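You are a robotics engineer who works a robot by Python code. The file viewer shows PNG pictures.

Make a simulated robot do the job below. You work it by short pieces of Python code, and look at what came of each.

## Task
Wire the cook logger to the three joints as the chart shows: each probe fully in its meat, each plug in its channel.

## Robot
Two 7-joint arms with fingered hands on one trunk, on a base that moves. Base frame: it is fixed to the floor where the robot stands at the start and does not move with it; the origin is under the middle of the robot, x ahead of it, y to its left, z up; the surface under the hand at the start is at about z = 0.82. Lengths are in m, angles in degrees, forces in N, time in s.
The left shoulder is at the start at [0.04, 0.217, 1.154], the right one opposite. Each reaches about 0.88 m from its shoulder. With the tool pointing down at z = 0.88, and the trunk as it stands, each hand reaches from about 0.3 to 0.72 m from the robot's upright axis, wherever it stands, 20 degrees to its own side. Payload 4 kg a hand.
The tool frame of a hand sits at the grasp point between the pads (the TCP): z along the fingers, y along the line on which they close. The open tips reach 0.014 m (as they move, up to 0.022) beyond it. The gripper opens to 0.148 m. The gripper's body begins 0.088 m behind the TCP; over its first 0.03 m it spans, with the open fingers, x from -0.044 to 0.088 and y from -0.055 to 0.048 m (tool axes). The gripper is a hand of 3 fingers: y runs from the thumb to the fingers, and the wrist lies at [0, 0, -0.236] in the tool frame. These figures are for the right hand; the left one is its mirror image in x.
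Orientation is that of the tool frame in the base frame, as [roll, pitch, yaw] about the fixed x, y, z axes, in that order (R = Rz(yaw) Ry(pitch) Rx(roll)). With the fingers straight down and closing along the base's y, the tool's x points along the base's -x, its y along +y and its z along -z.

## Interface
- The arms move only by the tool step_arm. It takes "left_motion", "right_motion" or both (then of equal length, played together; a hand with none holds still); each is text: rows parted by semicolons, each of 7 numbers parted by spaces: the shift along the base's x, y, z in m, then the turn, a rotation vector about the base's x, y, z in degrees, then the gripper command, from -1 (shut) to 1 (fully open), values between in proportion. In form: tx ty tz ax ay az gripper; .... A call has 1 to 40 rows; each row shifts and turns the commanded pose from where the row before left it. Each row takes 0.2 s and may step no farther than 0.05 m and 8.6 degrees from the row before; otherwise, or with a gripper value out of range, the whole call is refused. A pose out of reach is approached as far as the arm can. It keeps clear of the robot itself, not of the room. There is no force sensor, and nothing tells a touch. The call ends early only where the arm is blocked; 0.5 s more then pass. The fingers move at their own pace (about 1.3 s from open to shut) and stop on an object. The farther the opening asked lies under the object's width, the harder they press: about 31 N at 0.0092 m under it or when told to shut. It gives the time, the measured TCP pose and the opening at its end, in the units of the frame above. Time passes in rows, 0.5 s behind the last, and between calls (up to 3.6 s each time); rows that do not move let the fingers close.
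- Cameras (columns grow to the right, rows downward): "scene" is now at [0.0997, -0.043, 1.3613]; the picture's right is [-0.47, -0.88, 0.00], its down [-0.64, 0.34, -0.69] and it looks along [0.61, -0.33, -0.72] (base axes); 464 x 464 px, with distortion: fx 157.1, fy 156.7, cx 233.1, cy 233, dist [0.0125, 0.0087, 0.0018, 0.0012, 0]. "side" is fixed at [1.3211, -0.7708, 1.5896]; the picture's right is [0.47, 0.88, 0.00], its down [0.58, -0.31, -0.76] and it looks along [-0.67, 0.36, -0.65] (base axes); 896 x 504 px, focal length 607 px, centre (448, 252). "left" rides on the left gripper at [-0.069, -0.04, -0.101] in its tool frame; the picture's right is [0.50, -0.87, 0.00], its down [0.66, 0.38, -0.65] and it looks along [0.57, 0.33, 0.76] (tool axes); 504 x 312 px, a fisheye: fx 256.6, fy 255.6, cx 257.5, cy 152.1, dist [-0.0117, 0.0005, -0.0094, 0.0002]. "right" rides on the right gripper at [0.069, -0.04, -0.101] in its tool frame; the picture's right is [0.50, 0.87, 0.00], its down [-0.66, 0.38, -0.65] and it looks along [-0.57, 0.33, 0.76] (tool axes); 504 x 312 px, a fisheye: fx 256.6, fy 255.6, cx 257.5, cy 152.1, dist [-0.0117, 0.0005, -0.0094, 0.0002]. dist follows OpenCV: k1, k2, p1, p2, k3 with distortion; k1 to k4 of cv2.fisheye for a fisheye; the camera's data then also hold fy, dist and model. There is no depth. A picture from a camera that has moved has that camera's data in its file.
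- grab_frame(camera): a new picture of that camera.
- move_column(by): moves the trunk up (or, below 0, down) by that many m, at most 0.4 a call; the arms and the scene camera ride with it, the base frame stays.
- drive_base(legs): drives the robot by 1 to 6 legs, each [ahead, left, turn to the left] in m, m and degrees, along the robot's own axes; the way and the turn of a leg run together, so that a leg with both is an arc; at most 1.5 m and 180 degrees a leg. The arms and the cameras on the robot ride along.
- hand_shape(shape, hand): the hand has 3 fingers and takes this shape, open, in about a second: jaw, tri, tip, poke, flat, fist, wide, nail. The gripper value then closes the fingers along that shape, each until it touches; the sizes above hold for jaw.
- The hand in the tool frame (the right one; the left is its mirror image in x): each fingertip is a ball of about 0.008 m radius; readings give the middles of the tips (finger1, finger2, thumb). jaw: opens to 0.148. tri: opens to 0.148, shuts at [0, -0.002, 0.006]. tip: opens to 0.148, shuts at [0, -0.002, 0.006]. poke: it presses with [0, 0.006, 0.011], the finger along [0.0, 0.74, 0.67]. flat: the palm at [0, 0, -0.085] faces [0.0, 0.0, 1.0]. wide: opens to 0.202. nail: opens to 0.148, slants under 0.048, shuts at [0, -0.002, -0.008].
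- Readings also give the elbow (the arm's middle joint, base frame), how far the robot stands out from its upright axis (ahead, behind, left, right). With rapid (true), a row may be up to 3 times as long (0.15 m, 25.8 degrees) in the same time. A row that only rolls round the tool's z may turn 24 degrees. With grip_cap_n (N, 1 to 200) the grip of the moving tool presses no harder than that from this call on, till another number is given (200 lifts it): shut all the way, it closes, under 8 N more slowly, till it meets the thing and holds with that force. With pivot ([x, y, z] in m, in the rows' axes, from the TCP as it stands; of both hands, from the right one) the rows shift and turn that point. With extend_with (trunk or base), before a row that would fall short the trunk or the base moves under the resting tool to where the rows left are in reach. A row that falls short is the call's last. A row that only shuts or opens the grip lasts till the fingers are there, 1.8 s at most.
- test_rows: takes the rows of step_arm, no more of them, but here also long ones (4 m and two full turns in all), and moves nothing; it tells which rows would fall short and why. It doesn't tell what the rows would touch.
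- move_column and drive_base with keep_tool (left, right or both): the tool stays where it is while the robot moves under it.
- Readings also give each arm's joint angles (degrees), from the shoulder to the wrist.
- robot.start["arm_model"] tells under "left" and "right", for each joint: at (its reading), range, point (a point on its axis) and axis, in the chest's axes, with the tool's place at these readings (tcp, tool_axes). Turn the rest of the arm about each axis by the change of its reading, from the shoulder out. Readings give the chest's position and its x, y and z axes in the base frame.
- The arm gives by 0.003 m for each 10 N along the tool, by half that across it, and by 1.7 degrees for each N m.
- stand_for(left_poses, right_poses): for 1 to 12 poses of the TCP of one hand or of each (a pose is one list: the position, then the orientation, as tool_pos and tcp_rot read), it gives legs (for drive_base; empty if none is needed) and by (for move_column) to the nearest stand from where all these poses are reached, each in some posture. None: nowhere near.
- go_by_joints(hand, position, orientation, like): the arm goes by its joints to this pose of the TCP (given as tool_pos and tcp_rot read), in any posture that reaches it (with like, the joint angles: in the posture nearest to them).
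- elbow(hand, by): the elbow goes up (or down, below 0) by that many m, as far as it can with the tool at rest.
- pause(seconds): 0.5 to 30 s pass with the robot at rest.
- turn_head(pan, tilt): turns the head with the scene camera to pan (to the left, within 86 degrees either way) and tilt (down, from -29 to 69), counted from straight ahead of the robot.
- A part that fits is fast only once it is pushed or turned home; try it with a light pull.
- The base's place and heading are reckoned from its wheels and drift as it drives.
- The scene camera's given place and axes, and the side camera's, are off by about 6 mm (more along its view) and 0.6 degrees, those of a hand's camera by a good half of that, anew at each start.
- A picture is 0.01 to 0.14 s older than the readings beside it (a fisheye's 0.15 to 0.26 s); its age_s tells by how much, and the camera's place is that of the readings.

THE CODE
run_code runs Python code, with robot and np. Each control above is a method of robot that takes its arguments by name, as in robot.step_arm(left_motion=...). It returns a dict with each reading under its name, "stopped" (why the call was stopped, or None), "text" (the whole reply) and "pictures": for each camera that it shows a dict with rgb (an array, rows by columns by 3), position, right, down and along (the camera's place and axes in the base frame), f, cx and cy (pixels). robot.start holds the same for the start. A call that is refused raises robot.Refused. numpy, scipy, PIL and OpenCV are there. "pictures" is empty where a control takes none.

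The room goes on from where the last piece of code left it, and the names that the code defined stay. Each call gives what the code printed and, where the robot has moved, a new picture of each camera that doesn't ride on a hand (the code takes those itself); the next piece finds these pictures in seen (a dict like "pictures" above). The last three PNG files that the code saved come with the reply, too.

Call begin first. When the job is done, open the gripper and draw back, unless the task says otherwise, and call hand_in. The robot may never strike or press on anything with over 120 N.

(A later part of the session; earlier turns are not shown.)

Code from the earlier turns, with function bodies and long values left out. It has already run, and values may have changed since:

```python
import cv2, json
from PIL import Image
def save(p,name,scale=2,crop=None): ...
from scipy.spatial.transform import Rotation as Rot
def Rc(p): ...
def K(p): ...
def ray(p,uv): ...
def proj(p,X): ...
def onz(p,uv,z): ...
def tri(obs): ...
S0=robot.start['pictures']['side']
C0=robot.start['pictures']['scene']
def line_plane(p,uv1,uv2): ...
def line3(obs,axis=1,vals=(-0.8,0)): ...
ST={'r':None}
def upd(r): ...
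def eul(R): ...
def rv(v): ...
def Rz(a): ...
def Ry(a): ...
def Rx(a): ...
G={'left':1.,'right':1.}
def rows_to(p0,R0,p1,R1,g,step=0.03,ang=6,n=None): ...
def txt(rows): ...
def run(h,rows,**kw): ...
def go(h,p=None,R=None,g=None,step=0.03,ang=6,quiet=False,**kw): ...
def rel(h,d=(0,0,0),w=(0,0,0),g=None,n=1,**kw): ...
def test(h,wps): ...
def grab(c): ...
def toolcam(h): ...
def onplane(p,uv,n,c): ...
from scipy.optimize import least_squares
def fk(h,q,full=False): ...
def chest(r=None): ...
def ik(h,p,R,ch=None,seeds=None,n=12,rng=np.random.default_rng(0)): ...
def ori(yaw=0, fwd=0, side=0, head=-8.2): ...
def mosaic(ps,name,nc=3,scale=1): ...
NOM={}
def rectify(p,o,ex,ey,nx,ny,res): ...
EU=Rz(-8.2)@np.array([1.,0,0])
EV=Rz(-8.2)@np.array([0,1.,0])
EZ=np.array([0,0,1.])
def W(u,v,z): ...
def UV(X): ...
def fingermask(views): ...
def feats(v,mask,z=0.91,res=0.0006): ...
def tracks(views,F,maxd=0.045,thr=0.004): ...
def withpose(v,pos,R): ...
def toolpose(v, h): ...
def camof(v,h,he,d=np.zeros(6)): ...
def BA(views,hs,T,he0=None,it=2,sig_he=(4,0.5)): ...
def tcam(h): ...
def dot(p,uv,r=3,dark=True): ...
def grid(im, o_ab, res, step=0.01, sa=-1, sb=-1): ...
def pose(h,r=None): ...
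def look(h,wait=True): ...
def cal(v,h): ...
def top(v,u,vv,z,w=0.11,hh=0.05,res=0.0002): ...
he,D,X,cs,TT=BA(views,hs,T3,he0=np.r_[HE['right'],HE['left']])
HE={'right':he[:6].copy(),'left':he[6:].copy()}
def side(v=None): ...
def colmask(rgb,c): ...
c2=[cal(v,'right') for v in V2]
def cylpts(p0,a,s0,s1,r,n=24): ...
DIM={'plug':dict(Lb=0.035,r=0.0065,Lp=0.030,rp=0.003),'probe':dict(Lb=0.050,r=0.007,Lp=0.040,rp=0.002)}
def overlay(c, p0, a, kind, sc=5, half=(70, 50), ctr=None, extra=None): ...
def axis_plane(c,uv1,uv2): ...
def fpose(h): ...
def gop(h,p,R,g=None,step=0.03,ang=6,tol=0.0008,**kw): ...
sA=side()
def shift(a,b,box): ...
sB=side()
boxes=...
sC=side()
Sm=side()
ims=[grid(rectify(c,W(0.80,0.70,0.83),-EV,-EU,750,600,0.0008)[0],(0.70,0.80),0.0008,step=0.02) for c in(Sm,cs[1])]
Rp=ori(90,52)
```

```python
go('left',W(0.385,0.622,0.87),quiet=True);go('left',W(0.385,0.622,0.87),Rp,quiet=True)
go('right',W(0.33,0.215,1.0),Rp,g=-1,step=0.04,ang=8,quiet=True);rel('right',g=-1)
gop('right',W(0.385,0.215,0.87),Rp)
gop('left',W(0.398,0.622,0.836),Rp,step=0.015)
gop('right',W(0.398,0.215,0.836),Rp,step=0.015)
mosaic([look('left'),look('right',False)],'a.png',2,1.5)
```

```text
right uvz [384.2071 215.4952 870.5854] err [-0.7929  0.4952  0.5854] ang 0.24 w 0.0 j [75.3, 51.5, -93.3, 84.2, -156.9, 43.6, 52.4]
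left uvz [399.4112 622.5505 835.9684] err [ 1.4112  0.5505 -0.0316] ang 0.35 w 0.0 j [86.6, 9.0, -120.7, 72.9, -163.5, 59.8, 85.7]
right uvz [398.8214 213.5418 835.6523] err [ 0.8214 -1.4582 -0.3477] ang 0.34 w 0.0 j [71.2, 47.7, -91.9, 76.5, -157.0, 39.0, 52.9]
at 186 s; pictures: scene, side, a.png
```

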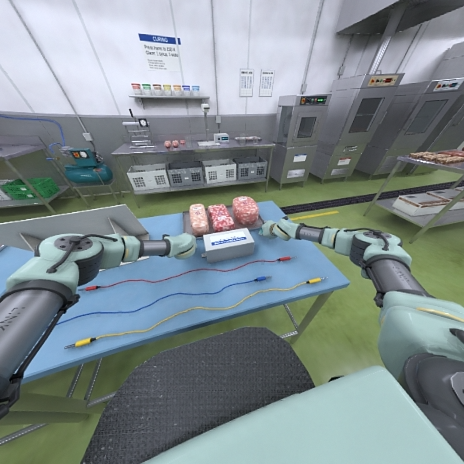

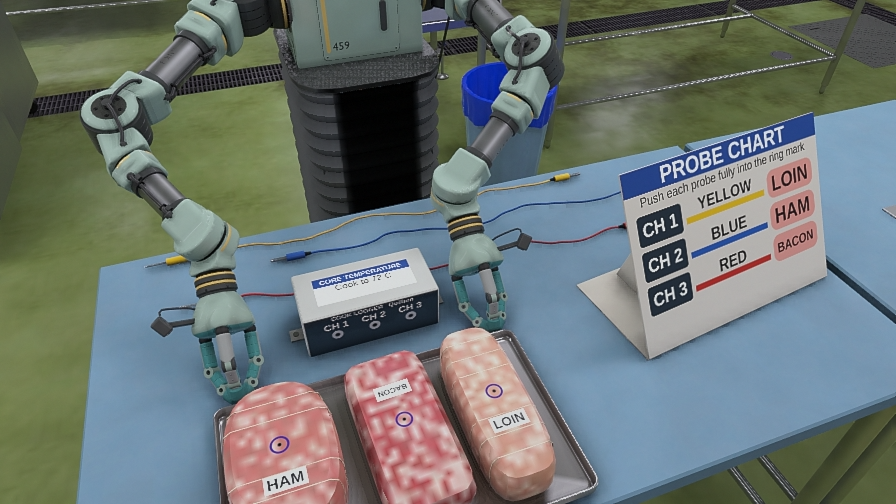

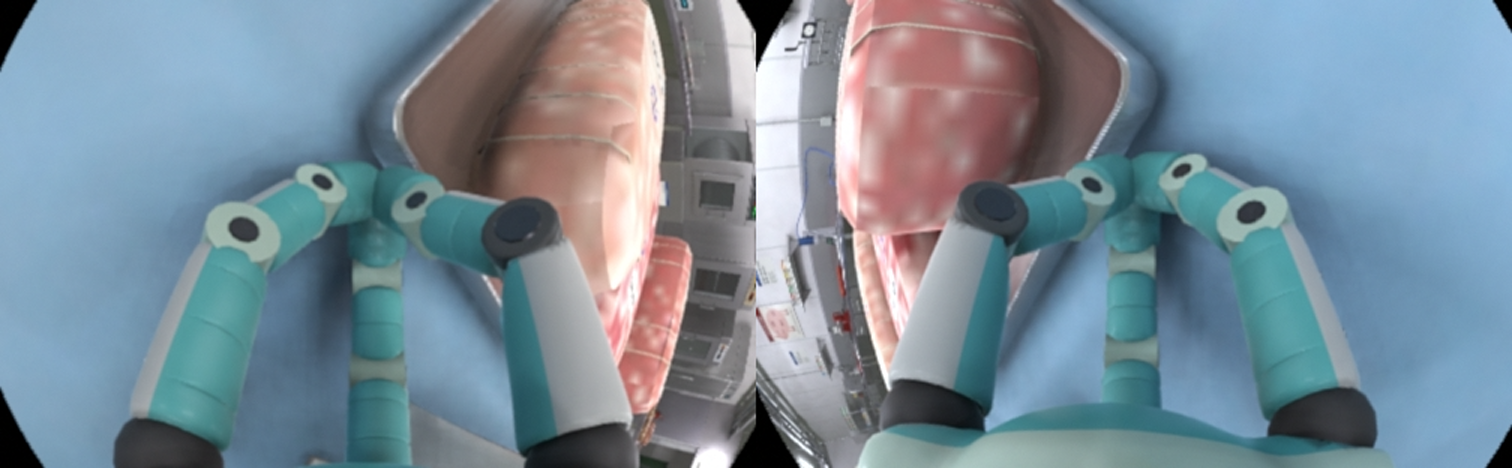

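```python
RZ={'loin':0.899,'bacon':0.8817,'ham':0.924}
RU={'loin':np.array([494.,391]),'bacon':np.array([404.,419]),'ham':np.array([279.5,444])}
def rings(s):
    out={}
    for k in RU:
        RU[k]=dot(s,RU[k],r=4);out[k]=UV(onz(s,RU[k],RZ[k]))[:2]*1000
    return out
def both(dl,dr,n=1):
    return upd(robot.step_arm(left_motion=txt([list(np.array(dl)/n)+[0,0,0,G['left']]]*n),right_motion=txt([list(np.array(dr)/n)+[0,0,0,G['right']]]*n)))
r0=rings(side());print(r0)
pl0=UV(fpose('left')[0]);pr0=UV(fpose('right')[0]);cmd=0
def push(n,step=0.003,maxlag=11,goal=30):
    global cmd
    for i in range(n):
        r=both(step*EU,step*EU,2);cmd+=step*1000
        pl=(UV(fpose('left')[0])-pl0)*1000;pr=(UV(fpose('right')[0])-pr0)*1000;rr=rings(side())
        print(cmd,'L',pl.round(1),'R',pr.round(1),{k:(rr[k]-r0[k]).round(1).tolist() for k in rr},r['left_fingertips'][2],r['right_fingertips'][2],r['robot x, y, heading'])
        if r['stopped'] or cmd-pl[0]>maxlag or cmd-pr[0]>maxlag or (rr['bacon']-r0['bacon'])[0]>goal: break
push(9)
```

```text
{'loin': array([564.9543, 554.4451]), 'bacon': array([556.1299, 427.7717]), 'ham': array([567.7215, 268.0134])}
3.0 L [ 2.8 -2.   1.5] R [ 2.7  1.9 -0.5] {'loin': [0.0, -0.0], 'bacon': [-0.0, 0.0], 'ham': [0.0, -0.0]} [-0.0002, -0.0038, 0.0042] [0.0002, -0.0063, 0.0052] [0.0288, -0.3391, -7.7]
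6.0 L [ 4.  -1.1  0. ] R [ 6.5  0.9 -0.1] {'loin': [0.0, -0.0], 'bacon': [-0.0, 0.0], 'ham': [0.0, -0.0]} [-0.0002, -0.0038, 0.0042] [0.0002, -0.0063, 0.0052] [0.0288, -0.3391, -7.7]
9.0 L [6.3 0.2 0.5] R [8.2 1.3 0.1] {'loin': [0.5, -0.8], 'bacon': [0.1, -0.0], 'ham': [0.0, -0.0]} [-0.0002, -0.0038, 0.0042] [0.0002, -0.0063, 0.0052] [0.0288, -0.3391, -7.7]
12.0 L [ 7.8 -0.4  1.2] R [9.8 1.8 0.7] {'loin': [0.5, -0.7], 'bacon': [0.1, -0.0], 'ham': [0.1, -0.0]} [-0.0002, -0.0038, 0.0042] [-0.0006, -0.0051, 0.004] [0.0287, -0.3391, -7.7]
15.0 L [ 8.1 -1.2  0.7] R [11.   1.3  1. ] {'loin': [0.7, -0.7], 'bacon': [0.3, -0.1], 'ham': [0.2, -0.0]} [0.0005, -0.0025, 0.0033] [0.0003, -0.0039, 0.0035] [0.0286, -0.3391, -7.7]
18.0 L [11.9 -0.1  0.9] R [14.4  1.5  1.5] {'loin': [3.7, -1.2], 'bacon': [3.2, -0.5], 'ham': [2.9, -0.3]} [0.0005, -0.0025, 0.0033] [0.0003, -0.0039, 0.0035] [0.0288, -0.3391, -7.7]
21.0 L [14.8 -1.3 -0. ] R [17.   1.3  1.2] {'loin': [6.9, -1.4], 'bacon': [6.3, -0.4], 'ham': [5.6, -0.5]} [0.0005, -0.0025, 0.0033] [0.0003, -0.0039, 0.0035] [0.0288, -0.3391, -7.7]
24.0 L [17.8  0.4  1. ] R [19.4  0.6  0.7] {'loin': [9.7, -1.4], 'bacon': [8.9, -0.7], 'ham': [8.2, -0.7]} [0.0005, -0.0025, 0.0033] [0.0003, -0.0039, 0.0035] [0.0288, -0.3391, -7.7]
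27.0 L [20.8 -0.8  0.8] R [23.1  0.3  2.1] {'loin': [12.6, -1.6], 'bacon': [11.8, -0.9], 'ham': [11.0, -0.8]} [0.0005, -0.0025, 0.0033] [0.0003, -0.0039, 0.0035] [0.0288, -0.3391, -7.7]
at 193 s; pictures: scene, side
```

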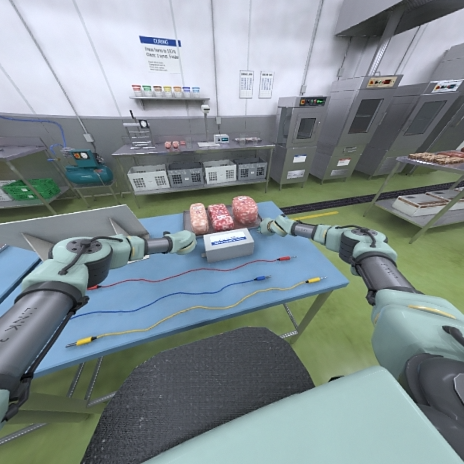

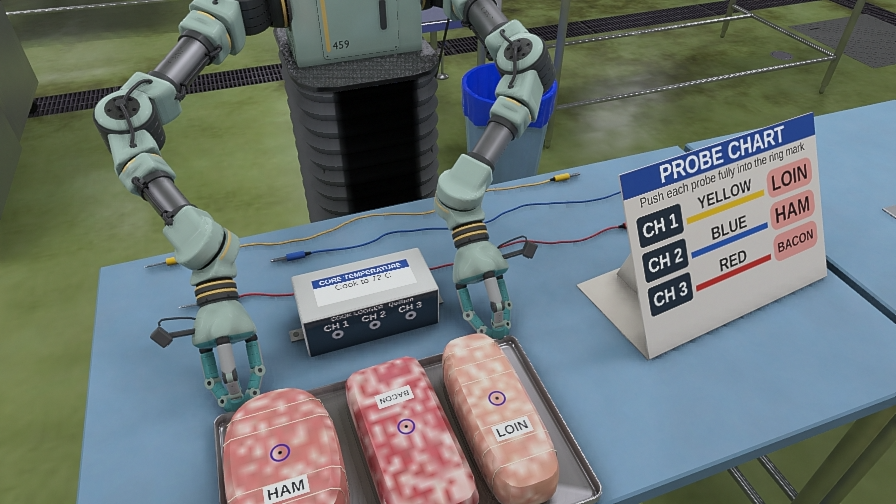

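```python
push(8,goal=31.5)
both(-0.02*EU,-0.02*EU,3)
both(0.14*EZ-0.03*EU,0.14*EZ-0.03*EU,5)
rr=rings(side());print({k:(rr[k]-r0[k]).round(1).tolist() for k in rr},rr)
```

```text
30.0 L [25.4 -1.9  1.5] R [26.6  1.   2. ] {'loin': [15.9, -1.9], 'bacon': [15.0, -1.1], 'ham': [14.5, -1.0]} [0.0005, -0.0025, 0.0033] [0.0003, -0.0039, 0.0035] [0.0288, -0.3391, -7.7]
33.0 L [27.3 -0.3  1.6] R [29.9  0.8  0.3] {'loin': [19.2, -2.1], 'bacon': [18.5, -1.2], 'ham': [17.8, -1.2]} [0.0005, -0.0025, 0.0033] [0.0003, -0.0039, 0.0035] [0.0288, -0.3391, -7.7]
36.0 L [30.4 -1.   0.6] R [31.7  0.2  1.1] {'loin': [22.7, -2.1], 'bacon': [22.1, -1.1], 'ham': [21.3, -1.4]} [0.0005, -0.0025, 0.0033] [0.0003, -0.0039, 0.0035] [0.0288, -0.3391, -7.7]
39.0 L [33.1 -1.3  0.3] R [34.3  0.5  1.7] {'loin': [25.1, -2.1], 'bacon': [24.3, -1.3], 'ham': [23.6, -1.3]} [0.0005, -0.0025, 0.0033] [0.0, -0.004, 0.0035] [0.0288, -0.3391, -7.7]
42.0 L [36.7 -1.5  1.4] R [38.6  0.8  1.3] {'loin': [29.2, -2.1], 'bacon': [28.4, -1.3], 'ham': [27.5, -1.3]} [0.0005, -0.0025, 0.0033] [0.0, -0.004, 0.0035] [0.0288, -0.3391, -7.7]
45.0 L [40.  -0.3  0.6] R [41.3  0.6  1.8] {'loin': [31.5, -2.0], 'bacon': [30.7, -1.2], 'ham': [30.1, -1.3]} [0.0005, -0.0025, 0.0033] [0.0, -0.004, 0.0035] [0.0288, -0.3391, -7.7]
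48.0 L [42.1 -0.3  1.4] R [44.4  0.9  1.4] {'loin': [34.3, -2.1], 'bacon': [33.6, -1.3], 'ham': [33.0, -1.2]} [0.0005, -0.0025, 0.0033] [-0.0011, -0.0037, 0.0033] [0.0288, -0.3391, -7.7]
{'loin': [34.3, -2.0], 'bacon': [33.6, -1.3], 'ham': [33.0, -1.2]} {'loin': array([599.3025, 552.3961]), 'bacon': array([589.7451, 426.4824]), 'ham': array([600.6829, 266.8107])}
at 202 s; pictures: scene, side
```

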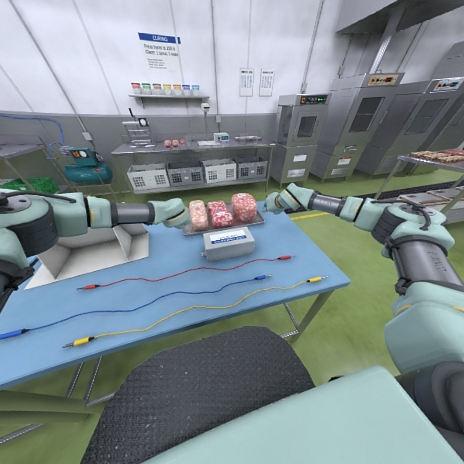

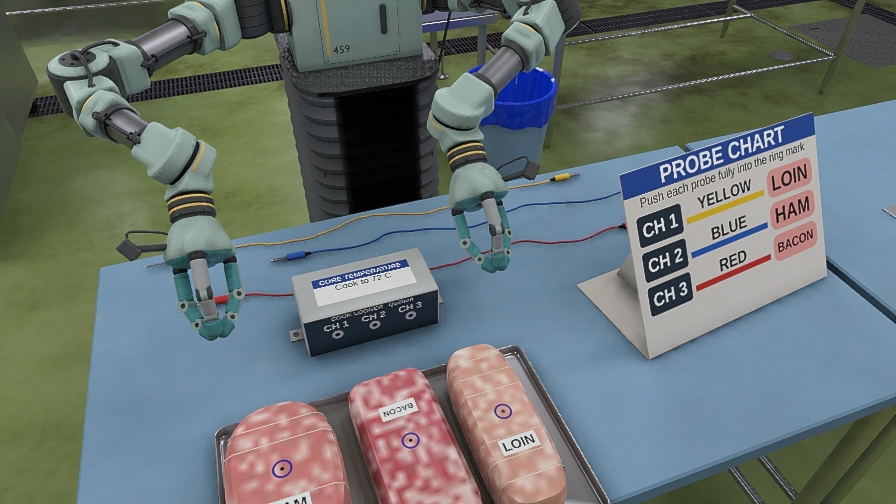

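```python
def gw(w): return float(np.clip(2*w/0.148-1,-1,1))
def graspR(a,t,roll=0):
    a=np.array(a,float);a/=np.linalg.norm(a);up=EZ-a*(a@EZ);up/=np.linalg.norm(up);up=rv(a*roll)@up
    t=np.radians(t);z=np.sin(t)*a-np.cos(t)*up;y=-np.cos(t)*a-np.sin(t)*up
    return np.array([np.cross(y,z),y,z]).T
PINCH=np.array([0,0.0081,0.006])
def colness(rgb,c):
    f=rgb.astype(np.float32);r,g,b=f[...,0],f[...,1],f[...,2];s=f.max(-1)+12
    if c=='blue': return (b-g)/s
    if c=='red': return (r-np.maximum(g,b))/s
    if c=='yellow': return (np.minimum(r,g)-b)/s
def ontable(c,col,kind,guess,dirn,w=0.09):
    # centre of the body and pin direction of an end lying on the table
    z=0.82+DIM[kind]['r'];res=0.0003;n=int(w/res);g=UV(guess);o=W(g[0]+w/2,g[1]+w/2,z)
    im=rectify(c,o,-EV,-EU,n,n,res)[0];m=colness(im,col);bg=np.median(m);thr=0.5*(bg+np.percentile(m,98.5))
    m=cv2.morphologyEx((m>thr).astype(np.uint8),cv2.MORPH_OPEN,cv2.getStructuringElement(cv2.MORPH_ELLIPSE,(23,23)))
    k,lab,st,ce=cv2.connectedComponentsWithStats(m);i=1+np.argmax(st[1:,4]);ys,xs=np.nonzero(lab==i)
    P=o-res*(xs[:,None]*EV+ys[:,None]*EU);cen=P.mean(0);a=np.linalg.svd(P-cen,full_matrices=False)[2][0]
    if a@dirn<0:a=-a
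    s=(P-cen)@a;e=np.cross(a,EZ)
    mid=np.abs(s)<DIM[kind]['Lb']/2-0.005;k_=np.polyfit(s[mid],((P-cen)@e)[mid],1)
    bins=np.round(s[mid]/0.001);xs_=np.unique(bins);ys_=[((P-cen)@e)[mid][bins==b].mean() for b in xs_];k_=np.polyfit(xs_*0.001,ys_,1)
    cen=cen+k_[1]*e;a=a+k_[0]*e;a/=np.linalg.norm(a)
    print(col,kind,'centre',UV(cen)*1000,'heading %.1f'%np.degrees(np.arctan2(a@EV,a@EU)),'len %.1f wid %.1f'%(np.ptp(s)*1000,np.ptp((P-cen)@e)*1000))
    return cen,a
for i in(1,2,3): cb,ab=ontable(c2[i],'blue','plug',W(0.11,0.34,0.826),-EV)
go('left',W(0.2,0.85,1.05),ori(120,0,-20),g=1,step=0.04,ang=8,quiet=True)
Rg=graspR(ab,38);Pg=cb-ab*(0.027-0.0175);Pg[2]=0.828
tg=Pg-Rg@PINCH
print(ik('right',tg,Rg)[:4])
print(test('right',[(W(0.25,0.25,1.0),ori(90,0)),(W(0.13,0.33,0.98),ori(0,0)),(tg+0.08*EZ,Rg),(tg,Rg)]))
```

```text
blue plug centre [111.5587 342.011  826.5   ] heading -91.1 len 36.5 wid 15.1
blue plug centre [111.3186 344.0327 826.5   ] heading -90.8 len 37.9 wid 14.3
blue plug centre [111.5778 344.361  826.5   ] heading -90.7 len 38.3 wid 14.3
[(np.float64(0.0), 27, array([  93.,   20., -120.,  105.,  125., -123.,   40.]), array([ 0.376, -0.705,  1.16 ])), (np.float64(0.0), 27, array([  93.,   20., -120.,  105.,  125., -123.,   40.]), array([ 0.376, -0.705,  1.16 ])), (np.float64(0.0), 27, array([  93.,   20., -120.,  105.,  125., -123.,   40.]), array([ 0.376, -0.705,  1.16 ])), (np.float64(0.0), 23, array([  95.,   19., -124.,  105., -135.,  118.,  138.]), array([ 0.379, -0.698,  1.173]))]
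every row is in reach
right fingertips at the last pose, as now bent (base frame): [[0.429, -0.622, 0.829], [0.439, -0.624, 0.829], [0.434, -0.628, 0.836]]
at 205 s; pictures: scene, side
```

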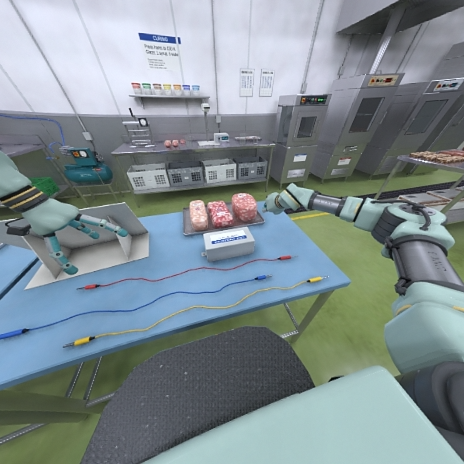

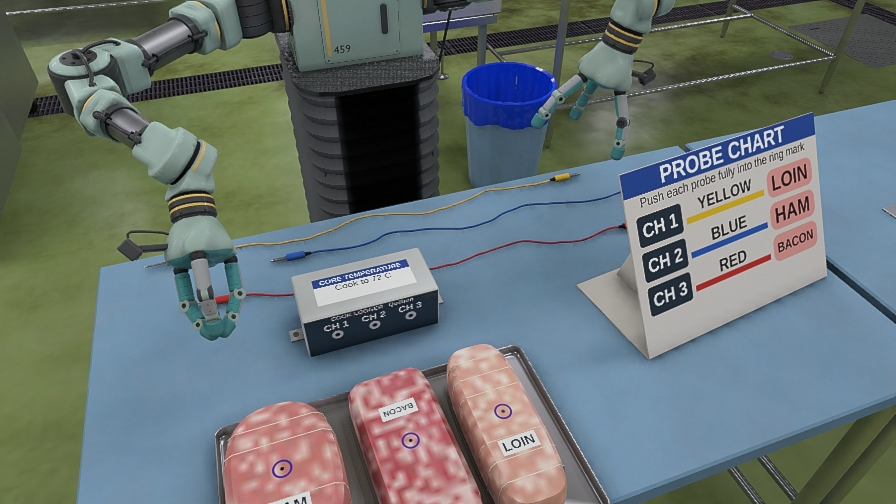

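```python
def stand(u,v,hd,z=1.154): 
    A=Rz(hd-8.2);return W(u,v,z)+A@np.array([0.007,-0.002,-0.003]),A
SOCK={1:W(0.3595,0.374,0.8545),2:W(0.3595,0.434,0.8545),3:W(0.3595,0.494,0.8545)}
Ri=graspR(-EU,38)
def show(L,n=5):
    seen_=[]
    for o in L:
        key=(o[2][5]>0,o[2][2]>0,o[2][0]>20)
        if o[0]<3 and key not in seen_: seen_.append(key);print('   ',o[0],o[1],o[2],UV(o[3]).round(2))
    if not seen_: print('    none',L[0][:3])
for hd,z in[(45,1.154),(55,1.154),(55,1.10),(55,1.22),(70,1.154)]:
    v=0.434+0.2195*np.sin(np.radians(80.7-hd))
    print(hd,z,round(v,3));ti=SOCK[2]+0.060*EU-Ri@PINCH
    show(ik('right',ti,Ri,stand(-0.245,v,hd,z),n=14))
```

```text
45 1.154 0.562
    0.0 22 [  85.   31.  115.   35.  -64. -142.   36.] [0.3  0.5  1.12]
    0.0 21 [ 85.  31. 114.  35.   5. 143. 104.] [0.3  0.5  1.12]
55 1.154 0.529
    0.0 29 [ 87.  36. 114.  47.   9. 135. 102.] [0.31 0.53 1.13]
    0.0 24 [  84.   36.  109.   47.  -61. -140.   26.] [0.31 0.53 1.12]
55 1.1 0.529
    0.0 28 [ 97.  36. 114.  51.  -1. 136. 102.] [0.31 0.53 1.12]
    0.0 17 [  95.   77. -110.   51. -121.  147.  150.] [0.31 0.33 1.1 ]
    0.0 8 [-58. 121.  -8.  51. -57. 118. 149.] [0.31 0.4  1.17]
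    0.0 6 [ -60.  125.  -17.   51. -148. -116.   42.] [0.31 0.42 1.18]
55 1.22 0.529
    0.0 28 [  74.   38.  114.   38.  -58. -136.   28.] [0.31 0.51 1.14]
    0.0 27 [ 74.  38. 113.  38.  21. 137. 105.] [0.31 0.51 1.13]
70 1.154 0.475
    0.0 32 [ 89.  49. 115.  56.  10. 129. 103.] [0.32 0.55 1.14]
    0.0 32 [  90.   49.  115.   56.  -78. -128.   16.] [0.32 0.55 1.14]
at 205 s; pictures: none, as the robot has not moved
```

```python
go('right',W(0.25,0.25,1.0),ori(90,0),g=gw(0.025),step=0.04,ang=8,quiet=True)
go('right',W(0.13,0.33,0.98),ori(0,0),step=0.04,ang=8,quiet=True)
gop('right',tg+0.05*EZ,Rg)
a=cal(look('right'),'right');print(ST['r']['right_fingertips'])
Image.fromarray(overlay(a,cb+ab*0.0175,ab,'plug',sc=5,half=(120,75))).save('a.png');save(a,'b.png',2)
```

```text
right uvz [111.6223 350.0232 885.5772] err [-0.0347 -1.1484 -2.1377] ang 0.45 w 0.0251 j [99.5, 21.8, -118.3, 109.2, -136.7, 126.8, 131.5]
[[0.017, 0.0096, 0.0056], [-0.0181, 0.0096, 0.0055], [0.0005, -0.0204, 0.0054]]
at 214 s; pictures: scene, side, a.png, b.png
```

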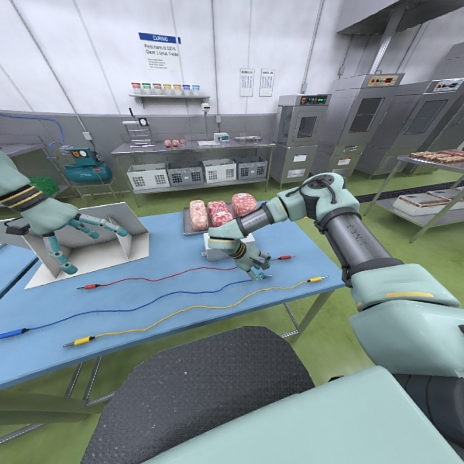

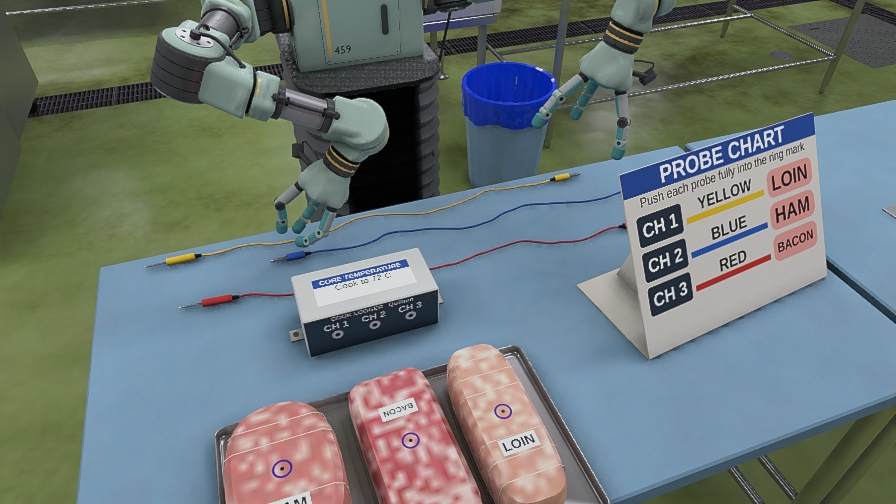

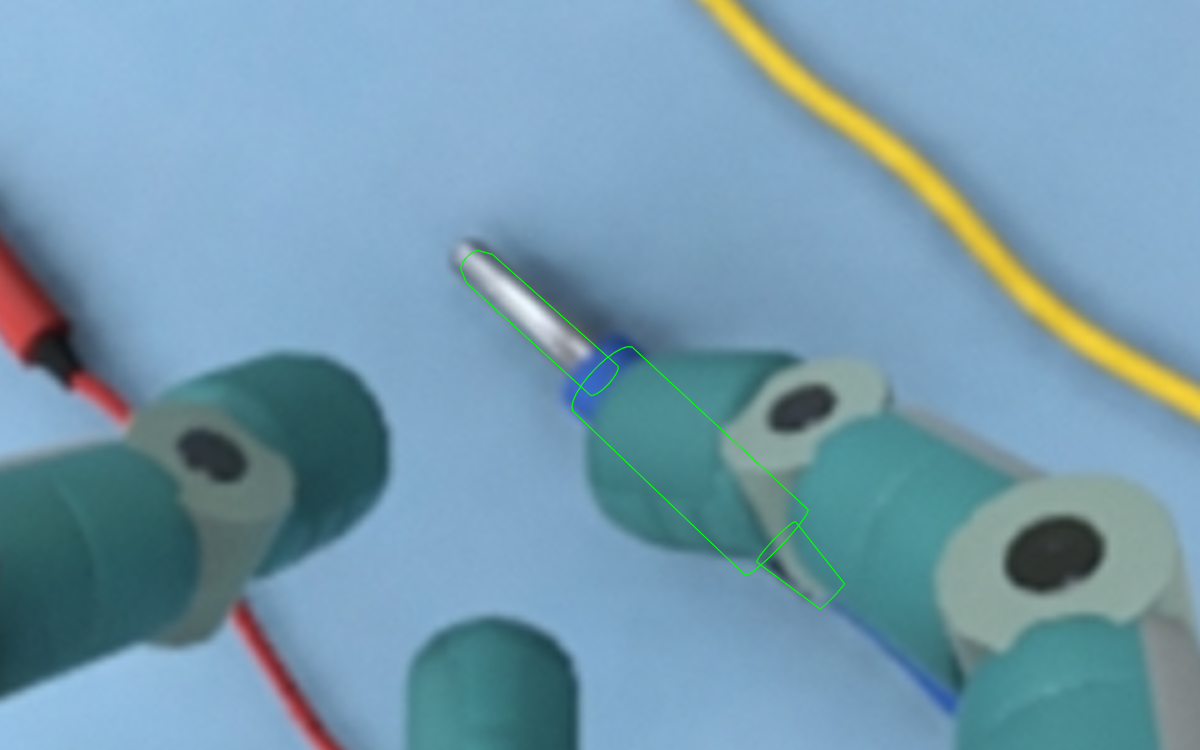

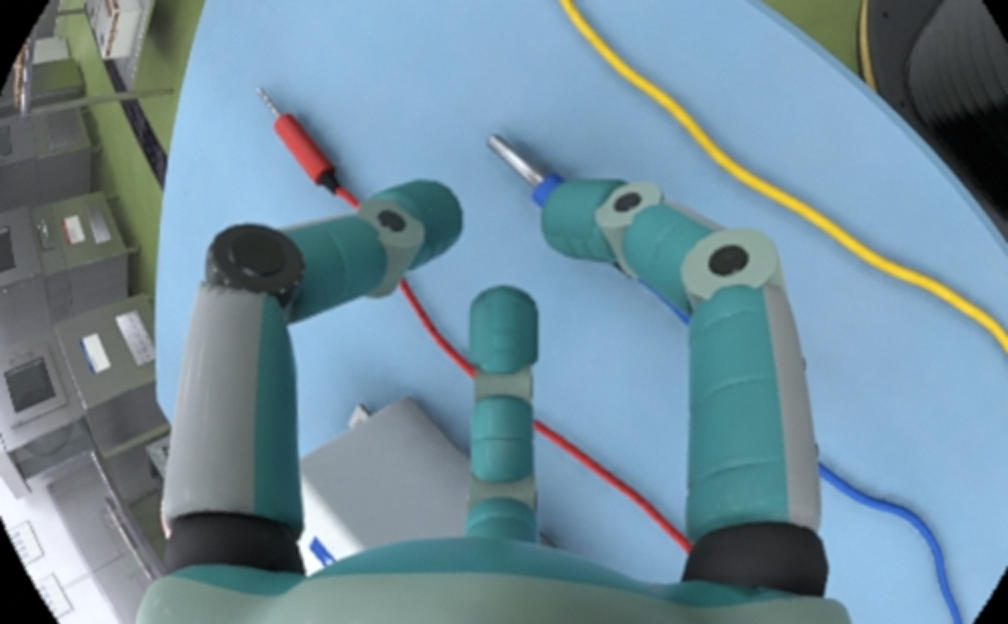

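```python
def settle(): return upd(robot.pause(seconds=0.5))
def gop(h,p,R,g=None,step=0.03,ang=6,tol=0.0012,**kw):
    p=np.array(p,float);g=G[h] if g is None else g
    p0,R0=fpose(h);r=run(h,rows_to(p0,R0,p,R,g,step,ang),**kw)
    if r['stopped']: return r
    r=settle();p1,R1=fpose(h)
    if tol<np.linalg.norm(p1-p)<0.008:
        r=run(h,rows_to(p1,R1,p1+0.75*(p-p1),R,g));r=settle();p1,R1=fpose(h)
    print(h,'uvz',(UV(p1)*1000).round(1),'err',(UV(p1)*1000-UV(p)*1000).round(1),'ang %.2f'%np.degrees(Rot.from_matrix(R1@R.T).magnitude()),'w',r[h+'_width'],'j',r[h+'_joint angles'])
    return r
cb=W(0.1115,0.342,0.8265);Pg=cb-ab*(0.027-0.0175);Pg[2]=0.828;tg=Pg-Rg@PINCH
gop('right',tg+0.015*EZ,Rg,step=0.015)
a=cal(grab('right'),'right')
gop('right',tg+0.0015*EZ,Rg,step=0.006,tol=0.01)
b=cal(grab('right'),'right');print(ST['r']['right_fingertips'])
mosaic([overlay(x,cb+ab*0.0175,ab,'plug',sc=4,half=(100,75),ctr=(250,115)) for x in(a,b)],'a.png',2)
```

```text
right uvz [111.8 349.1 853.5] err [0.2 0.3 0.8] ang 0.44 w 0.0251 j [95.3, 21.2, -119.3, 107.2, -139.1, 124.9, 133.9]
right uvz [112.  349.1 838.5] err [ 0.4  0.3 -0.7] ang 0.14 w 0.0258 j [93.7, 20.9, -119.8, 106.5, -140.2, 123.8, 134.3]
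[[0.017, 0.0096, 0.0056], [-0.0175, 0.009, 0.0069], [0.0005, -0.0204, 0.0054]]
at 218 s; pictures: scene, side, a.png
```

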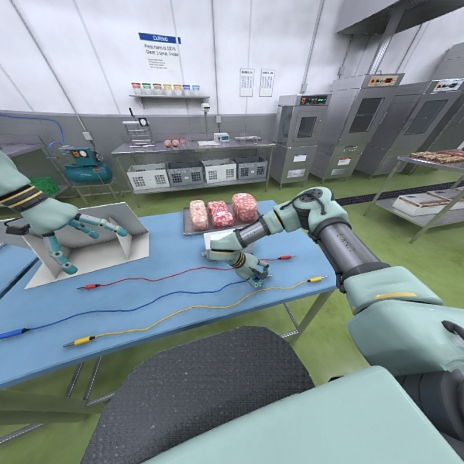

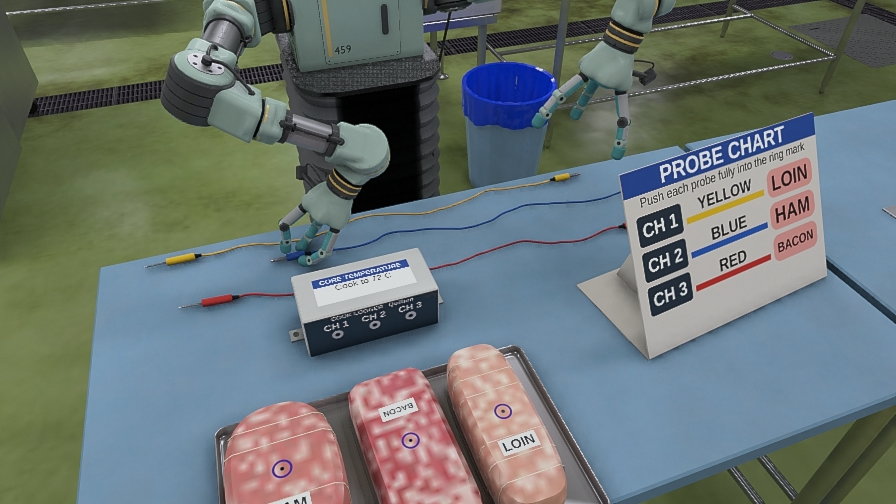

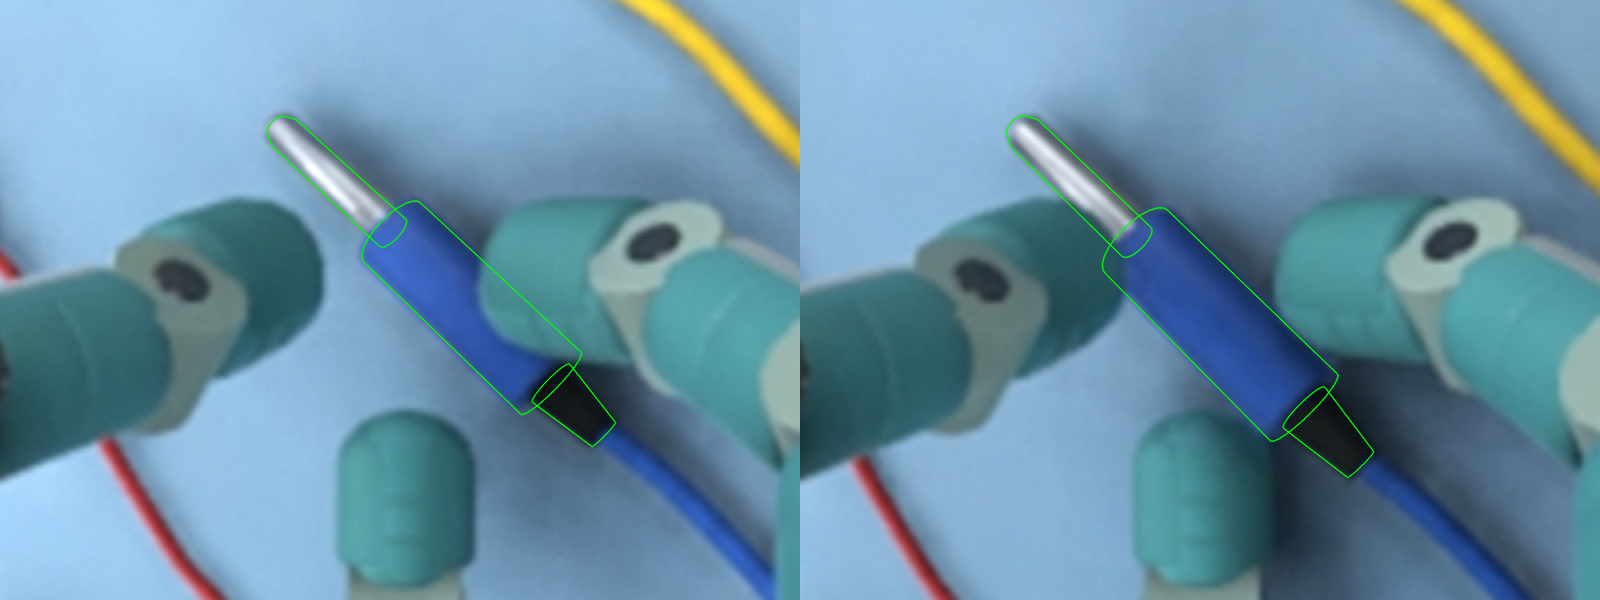

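```python
def tview(v,h): # the hand's own picture with the camera placed in the tool frame
    return withpose(v,NOM[h][0]+HE[h][:3]/1000,rv(HE[h][3:])@NOM[h][1])
def totool(p,R,X,a=None):
    return R.T@(X-p) if a is None else (R.T@(X-p),R.T@a)
p_,R_=fpose('right');F0,A0=totool(p_,R_,cb+ab*0.0175,ab);print(F0,A0)
r=rel('right',(0,0,-0.0008),g=gw(0.010),grip_cap_n=200);r=rel('right');r=settle()
print(r['right_width'],r['right_fingertips']);a=grab('right')
r=rel('right',(0,0,0.02),n=5);r=settle();print(r['right_width'],r['right_fingertips']);b=grab('right')
mosaic([overlay(tview(x,'right'),F0,A0,'plug',sc=4,half=(100,75),ctr=(250,115)) for x in(a,b)],'a.png',2)
```

```text
[ 0.0005 -0.012   0.0246] [ 0.0021 -0.7883  0.6153]
0.0134 [[0.0103, 0.0035, 0.0042], [-0.0101, 0.0014, 0.0043], [-0.001, -0.006, 0.0005]]
0.0134 [[0.0114, 0.0022, 0.0045], [-0.0095, 0.0013, 0.0048], [-0.001, -0.006, 0.0005]]
at 223 s; pictures: scene, side, a.png
```

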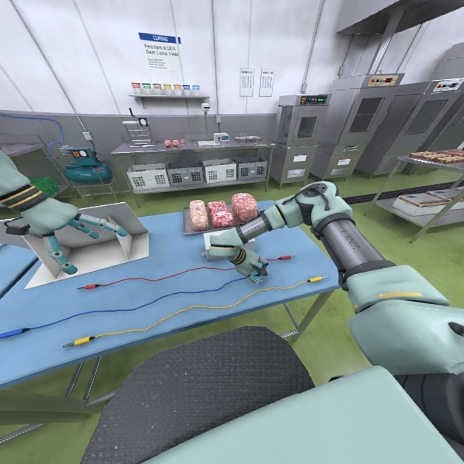

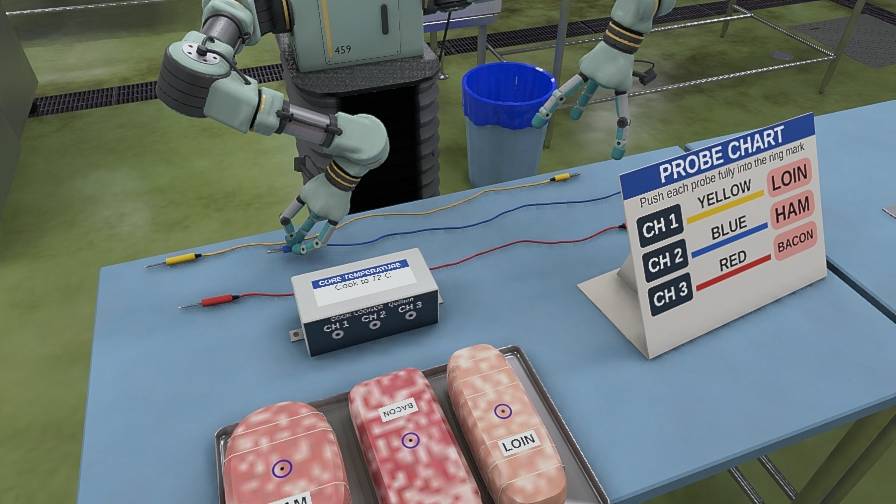

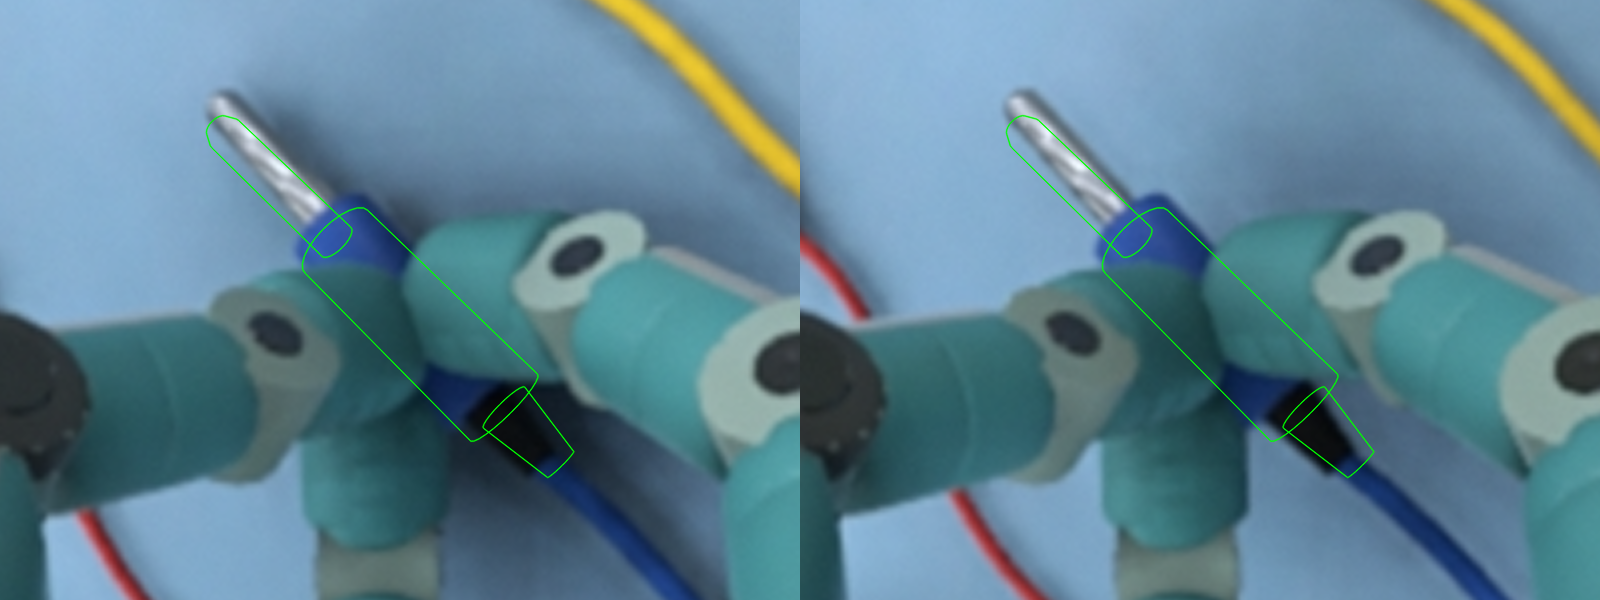

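```python
Ri=graspR(-EU,38)
wp=[(W(0.11,0.37,0.88),Rg),(W(0.11,0.42,0.89),Ri)]
print(test('right',wp))
RL=ori(120,0,-35)
print(test('left',[(W(0.115,0.66,1.0),RL),(W(0.115,0.62,0.91),RL)]))
print(RL@NOM['left'][0],RL@NOM['left'][1][:,2])
```

```text
every row is in reach
right fingertips at the last pose, as now bent (base frame): [[0.442, -0.54, 0.886], [0.438, -0.561, 0.887], [0.436, -0.551, 0.893]]
every row is in reach
left fingertips at the last pose, as now bent (base frame): [[0.411, -0.315, 0.881], [0.466, -0.425, 0.951], [0.551, -0.334, 0.882]]
[0.0177 0.122  0.037 ] [-0.1383 -0.9595 -0.2455]
at 223 s; pictures: scene, side
```

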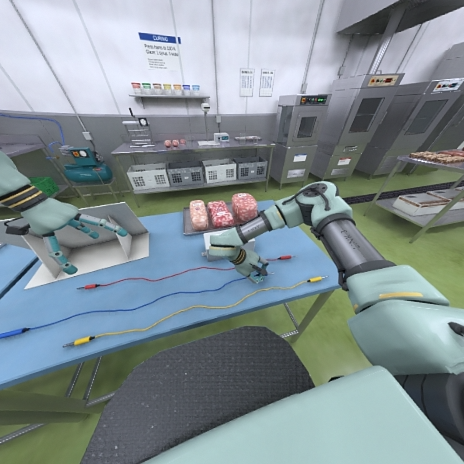

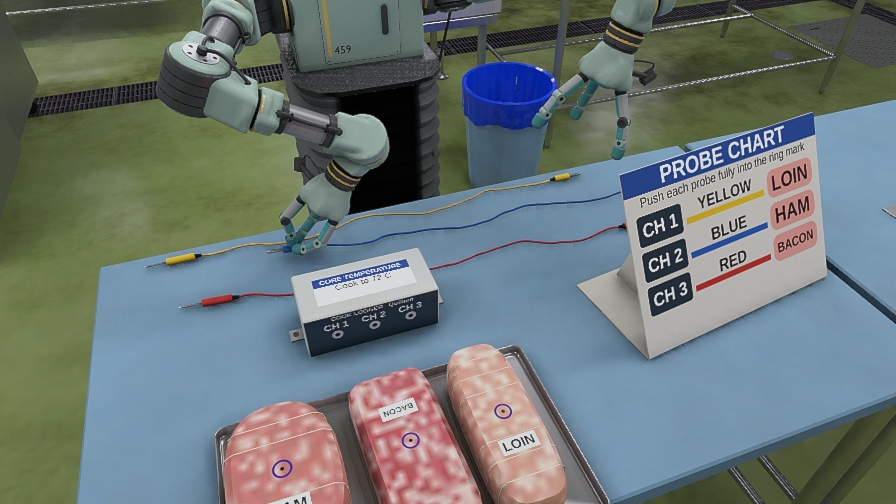

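```python
go('right',*wp[0],step=0.01,quiet=True)
go('right',*wp[1],step=0.01,ang=5)
go('left',W(0.115,0.66,1.0),RL,step=0.04,ang=8,quiet=True)
go('left',W(0.115,0.58,0.90),RL,step=0.03,ang=8)
settle();l=cal(grab('left'),'left');rr_=grab('right');p_,R_=toolpose(rr_,'right');print(ST['r']['right_fingertips'])
mosaic([overlay(l,p_+R_@F0,R_@A0,'plug',sc=8,half=(50,37)),overlay(tview(rr_,'right'),F0,A0,'plug',sc=4,half=(100,74),ctr=(250,115))],'a.png',2);save(l,'b.png',2)
```

```text
right at [ 0.445  -0.5507  0.8901] err [ 2.2205 -0.7168  0.1   ] ang 0.35 w 0.0134 j [77.6, 25.6, -82.0, 75.1, -132.3, 149.3, 174.6]
left at [ 0.4729 -0.3915  0.8986] err [ 2.351   0.8321 -1.4   ] ang 0.29 w 0.1458 j [91.1, 34.8, -103.0, 112.6, -98.0, 51.8, 89.4]
[[0.0114, 0.0022, 0.0045], [-0.0095, 0.0013, 0.0048], [-0.001, -0.006, 0.0005]]
at 233 s; pictures: scene, side, a.png, b.png
```

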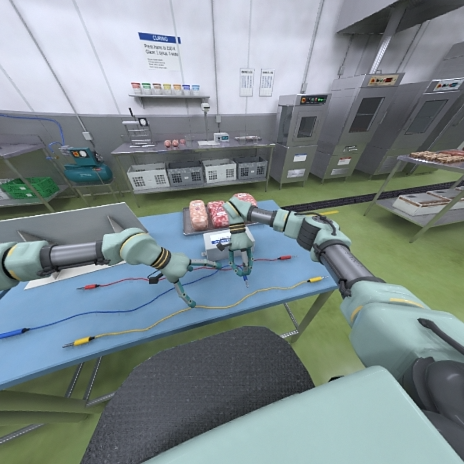

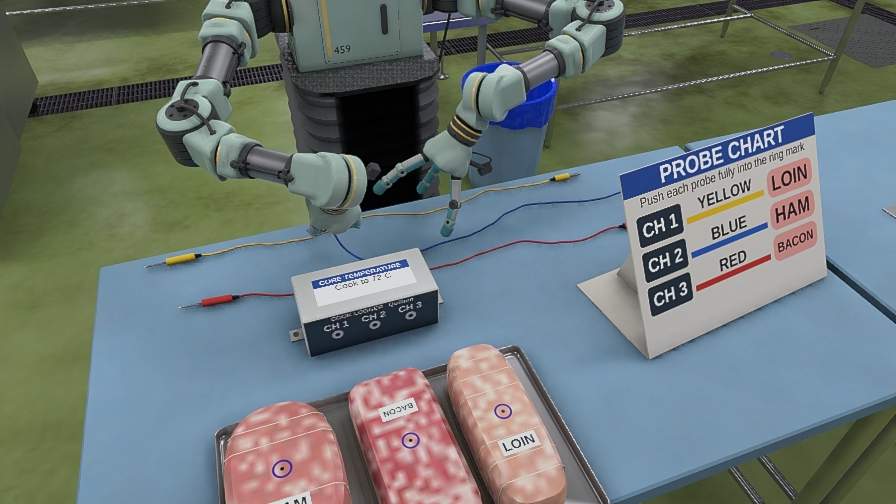

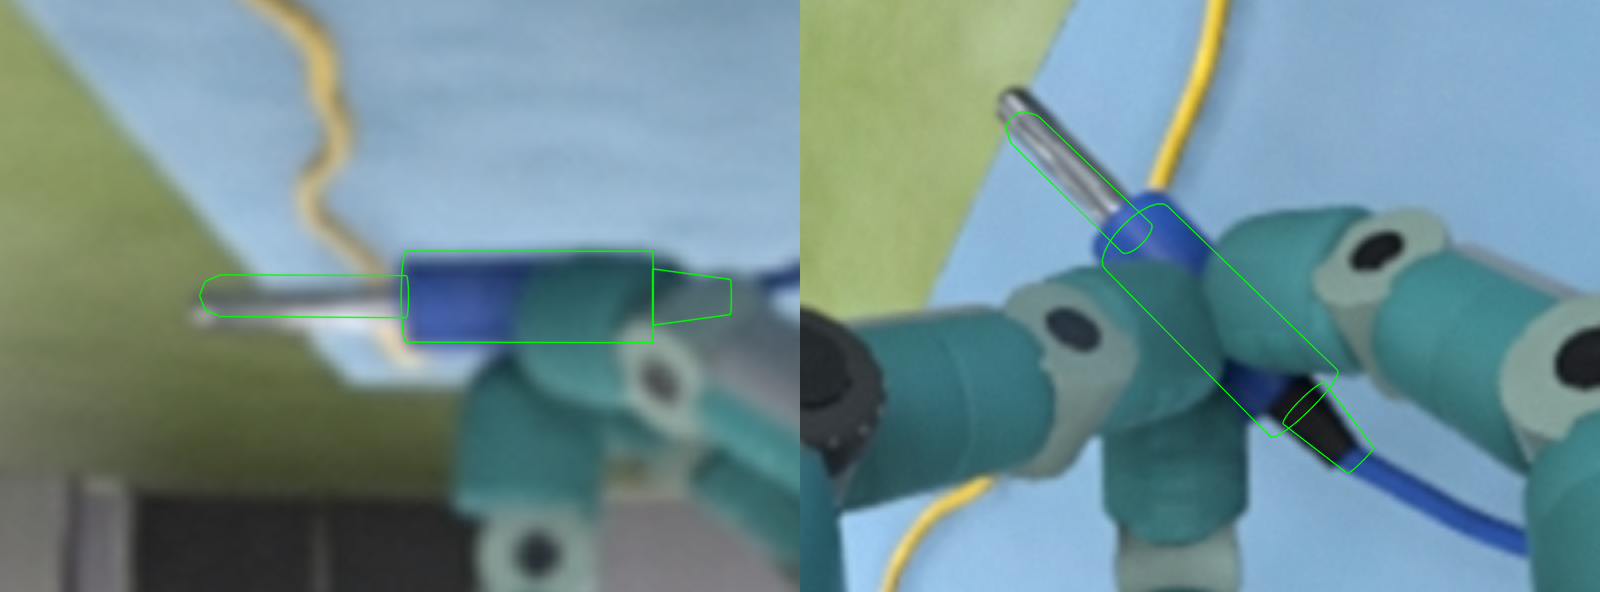

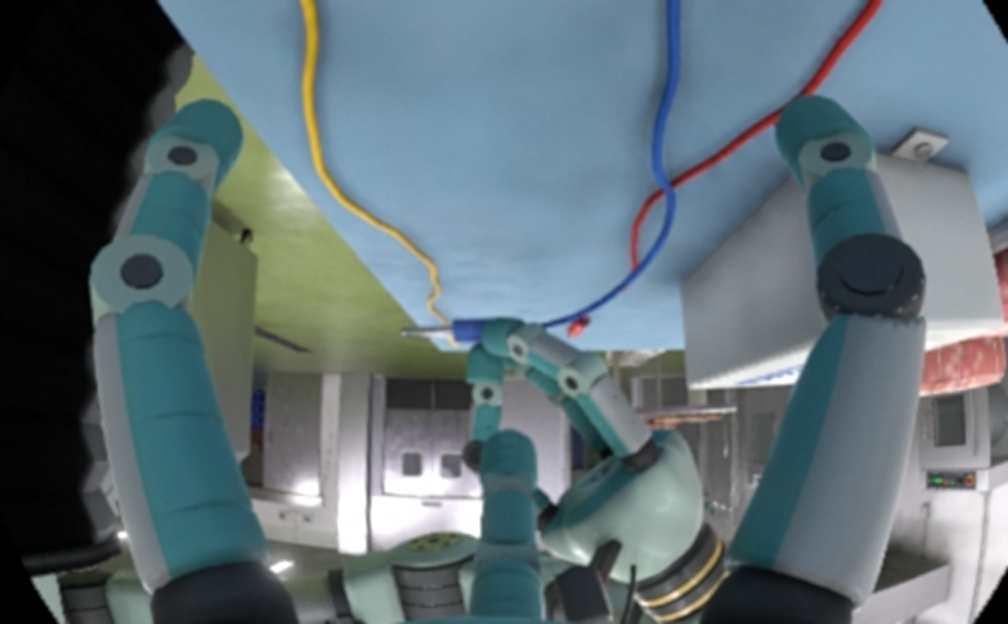

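```python
def inhand_views(h,o,moves):
    out=[]
    for d in moves:
        rel(o,d,n=2);settle()
        l=cal(grab(o),o);v=grab(h);p_,R_=toolpose(v,h)
        out.append(withpose(l,R_.T@(l['position']-p_),R_.T@Rc(l)))
    return out,tview(v,h)
LV,OV=inhand_views('right','left',[0.02*EZ-0.01*EV,0.015*EZ+0.02*EU,-0.035*EZ-0.04*EU])
LV=[withpose(l,R_.T@(l['position']-p_),R_.T@Rc(l))]+LV
def axisview(c,F,A,s0=-0.05,s1=0.04,hw=0.011,res=0.0001):
    # picture resampled on the plane through the axis that faces the camera
    d=F-c['position'];e=np.cross(d,A);e/=np.linalg.norm(e)
    im=rectify(c,F+A*s1-e*hw,-A,e,int((s1-s0)/res)+1,int(2*hw/res)+1,res)[0]
    return im,e
def axispanel(cs_,F,A,kind,name,s0=None,s1=None,res=0.0001,hw=0.011,nc=2):
    d=DIM[kind];s1=s1 or d['Lp']+0.008;s0=s0 or -d['Lb']-0.014;ims=[]
    for c in cs_:
        im,e=axisview(c,F,A,s0,s1,hw,res);im=im.copy()
        X_=lambda s:int(round((s1-s)/res));Y_=lambda t:int(round((t+hw)/res))
        for s in np.arange(0.004,d['Lp']-d['rp'],0.004):
            for t in(-d['rp'],d['rp']): cv2.line(im,(X_(s)-5,Y_(t)),(X_(s)+5,Y_(t)),(0,255,0),1)
        for s in np.arange(-d['Lb'],0.001,0.005):
            for t in(-d['r'],d['r']): cv2.line(im,(X_(s)-5,Y_(t)),(X_(s)+5,Y_(t)),(0,255,0),1)
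        for t in(-0.0025,0.0025): cv2.line(im,(X_(-d['Lb']-0.011)-5,Y_(t)),(X_(-d['Lb']-0.011)+5,Y_(t)),(0,255,0),1)
        cv2.drawMarker(im,(X_(d['Lp']-d['rp']),Y_(0)),(255,0,0),cv2.MARKER_CROSS,10)
        for s in(0,d['Lp'],-d['Lb']): cv2.line(im,(X_(s),Y_(0)-8),(X_(s),Y_(0)+8),(0,255,0),1)
        ims.append(im)
    mosaic(ims,name,nc)
def fit_picks(obs,F,A):
    # obs: (camera, point in 3D as seen by that camera, s or None[, weight])
    e1=np.cross(A,[1,0.01,0]);e1/=np.linalg.norm(e1);e2=np.cross(A,e1)
    def get(x):
        a=A+x[3]*e1/50+x[4]*e2/50;return F+x[:3]/1000,a/np.linalg.norm(a)
    def f(x):
        F_,a=get(x);r=[]
        for o in obs:
            c,X_,s=o[:3];w=o[3] if len(o)>3 else 1;d=X_-c['position'];d=d/np.linalg.norm(d)
            if s is None:
                n=np.cross(d,a);r.append(w*1000*(F_-c['position'])@n/np.linalg.norm(n))
            else: r+=list(w*1000*np.cross(F_+a*s-c['position'],d))
        return np.r_[r,x*0.005]
    o=least_squares(f,np.zeros(5));print('resid',np.abs(o.fun[:-5]).round(2));return get(o.x)
def zoomuv(c,F,xy,sc,half,ctr=None):
    u=proj(c,F) if ctr is None else np.array(ctr,float);return np.array([int(u[0])-half[0],int(u[1])-half[1]])+np.array(xy)/sc
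def pt(c,uv,d=0.15):
    o,dd=ray(c,uv);return o+d*dd
obs=[(LV[0],pt(LV[0],zoomuv(LV[0],F0,(208,311),8,(50,37))),0.027),(LV[0],pt(LV[0],zoomuv(LV[0],F0,(460,305),8,(50,37))),None),
 (OV,pt(OV,zoomuv(OV,F0,(217,106),4,(100,74),(250,115))),0.027),(OV,pt(OV,zoomuv(OV,F0,(549,460),4,(100,74),(250,115))),None)]
F1,A1=fit_picks(obs,F0,A0);print(F1,A1)
axispanel(LV+[OV],F1,A1,'plug','a.png')
```

```text
resid [0.04 0.01 0.13 0.   0.12 0.01 0.06 0.  ]
[ 0.0025 -0.014   0.0236] [ 0.0757 -0.8138  0.5761]
at 238 s; pictures: scene, side, a.png
```

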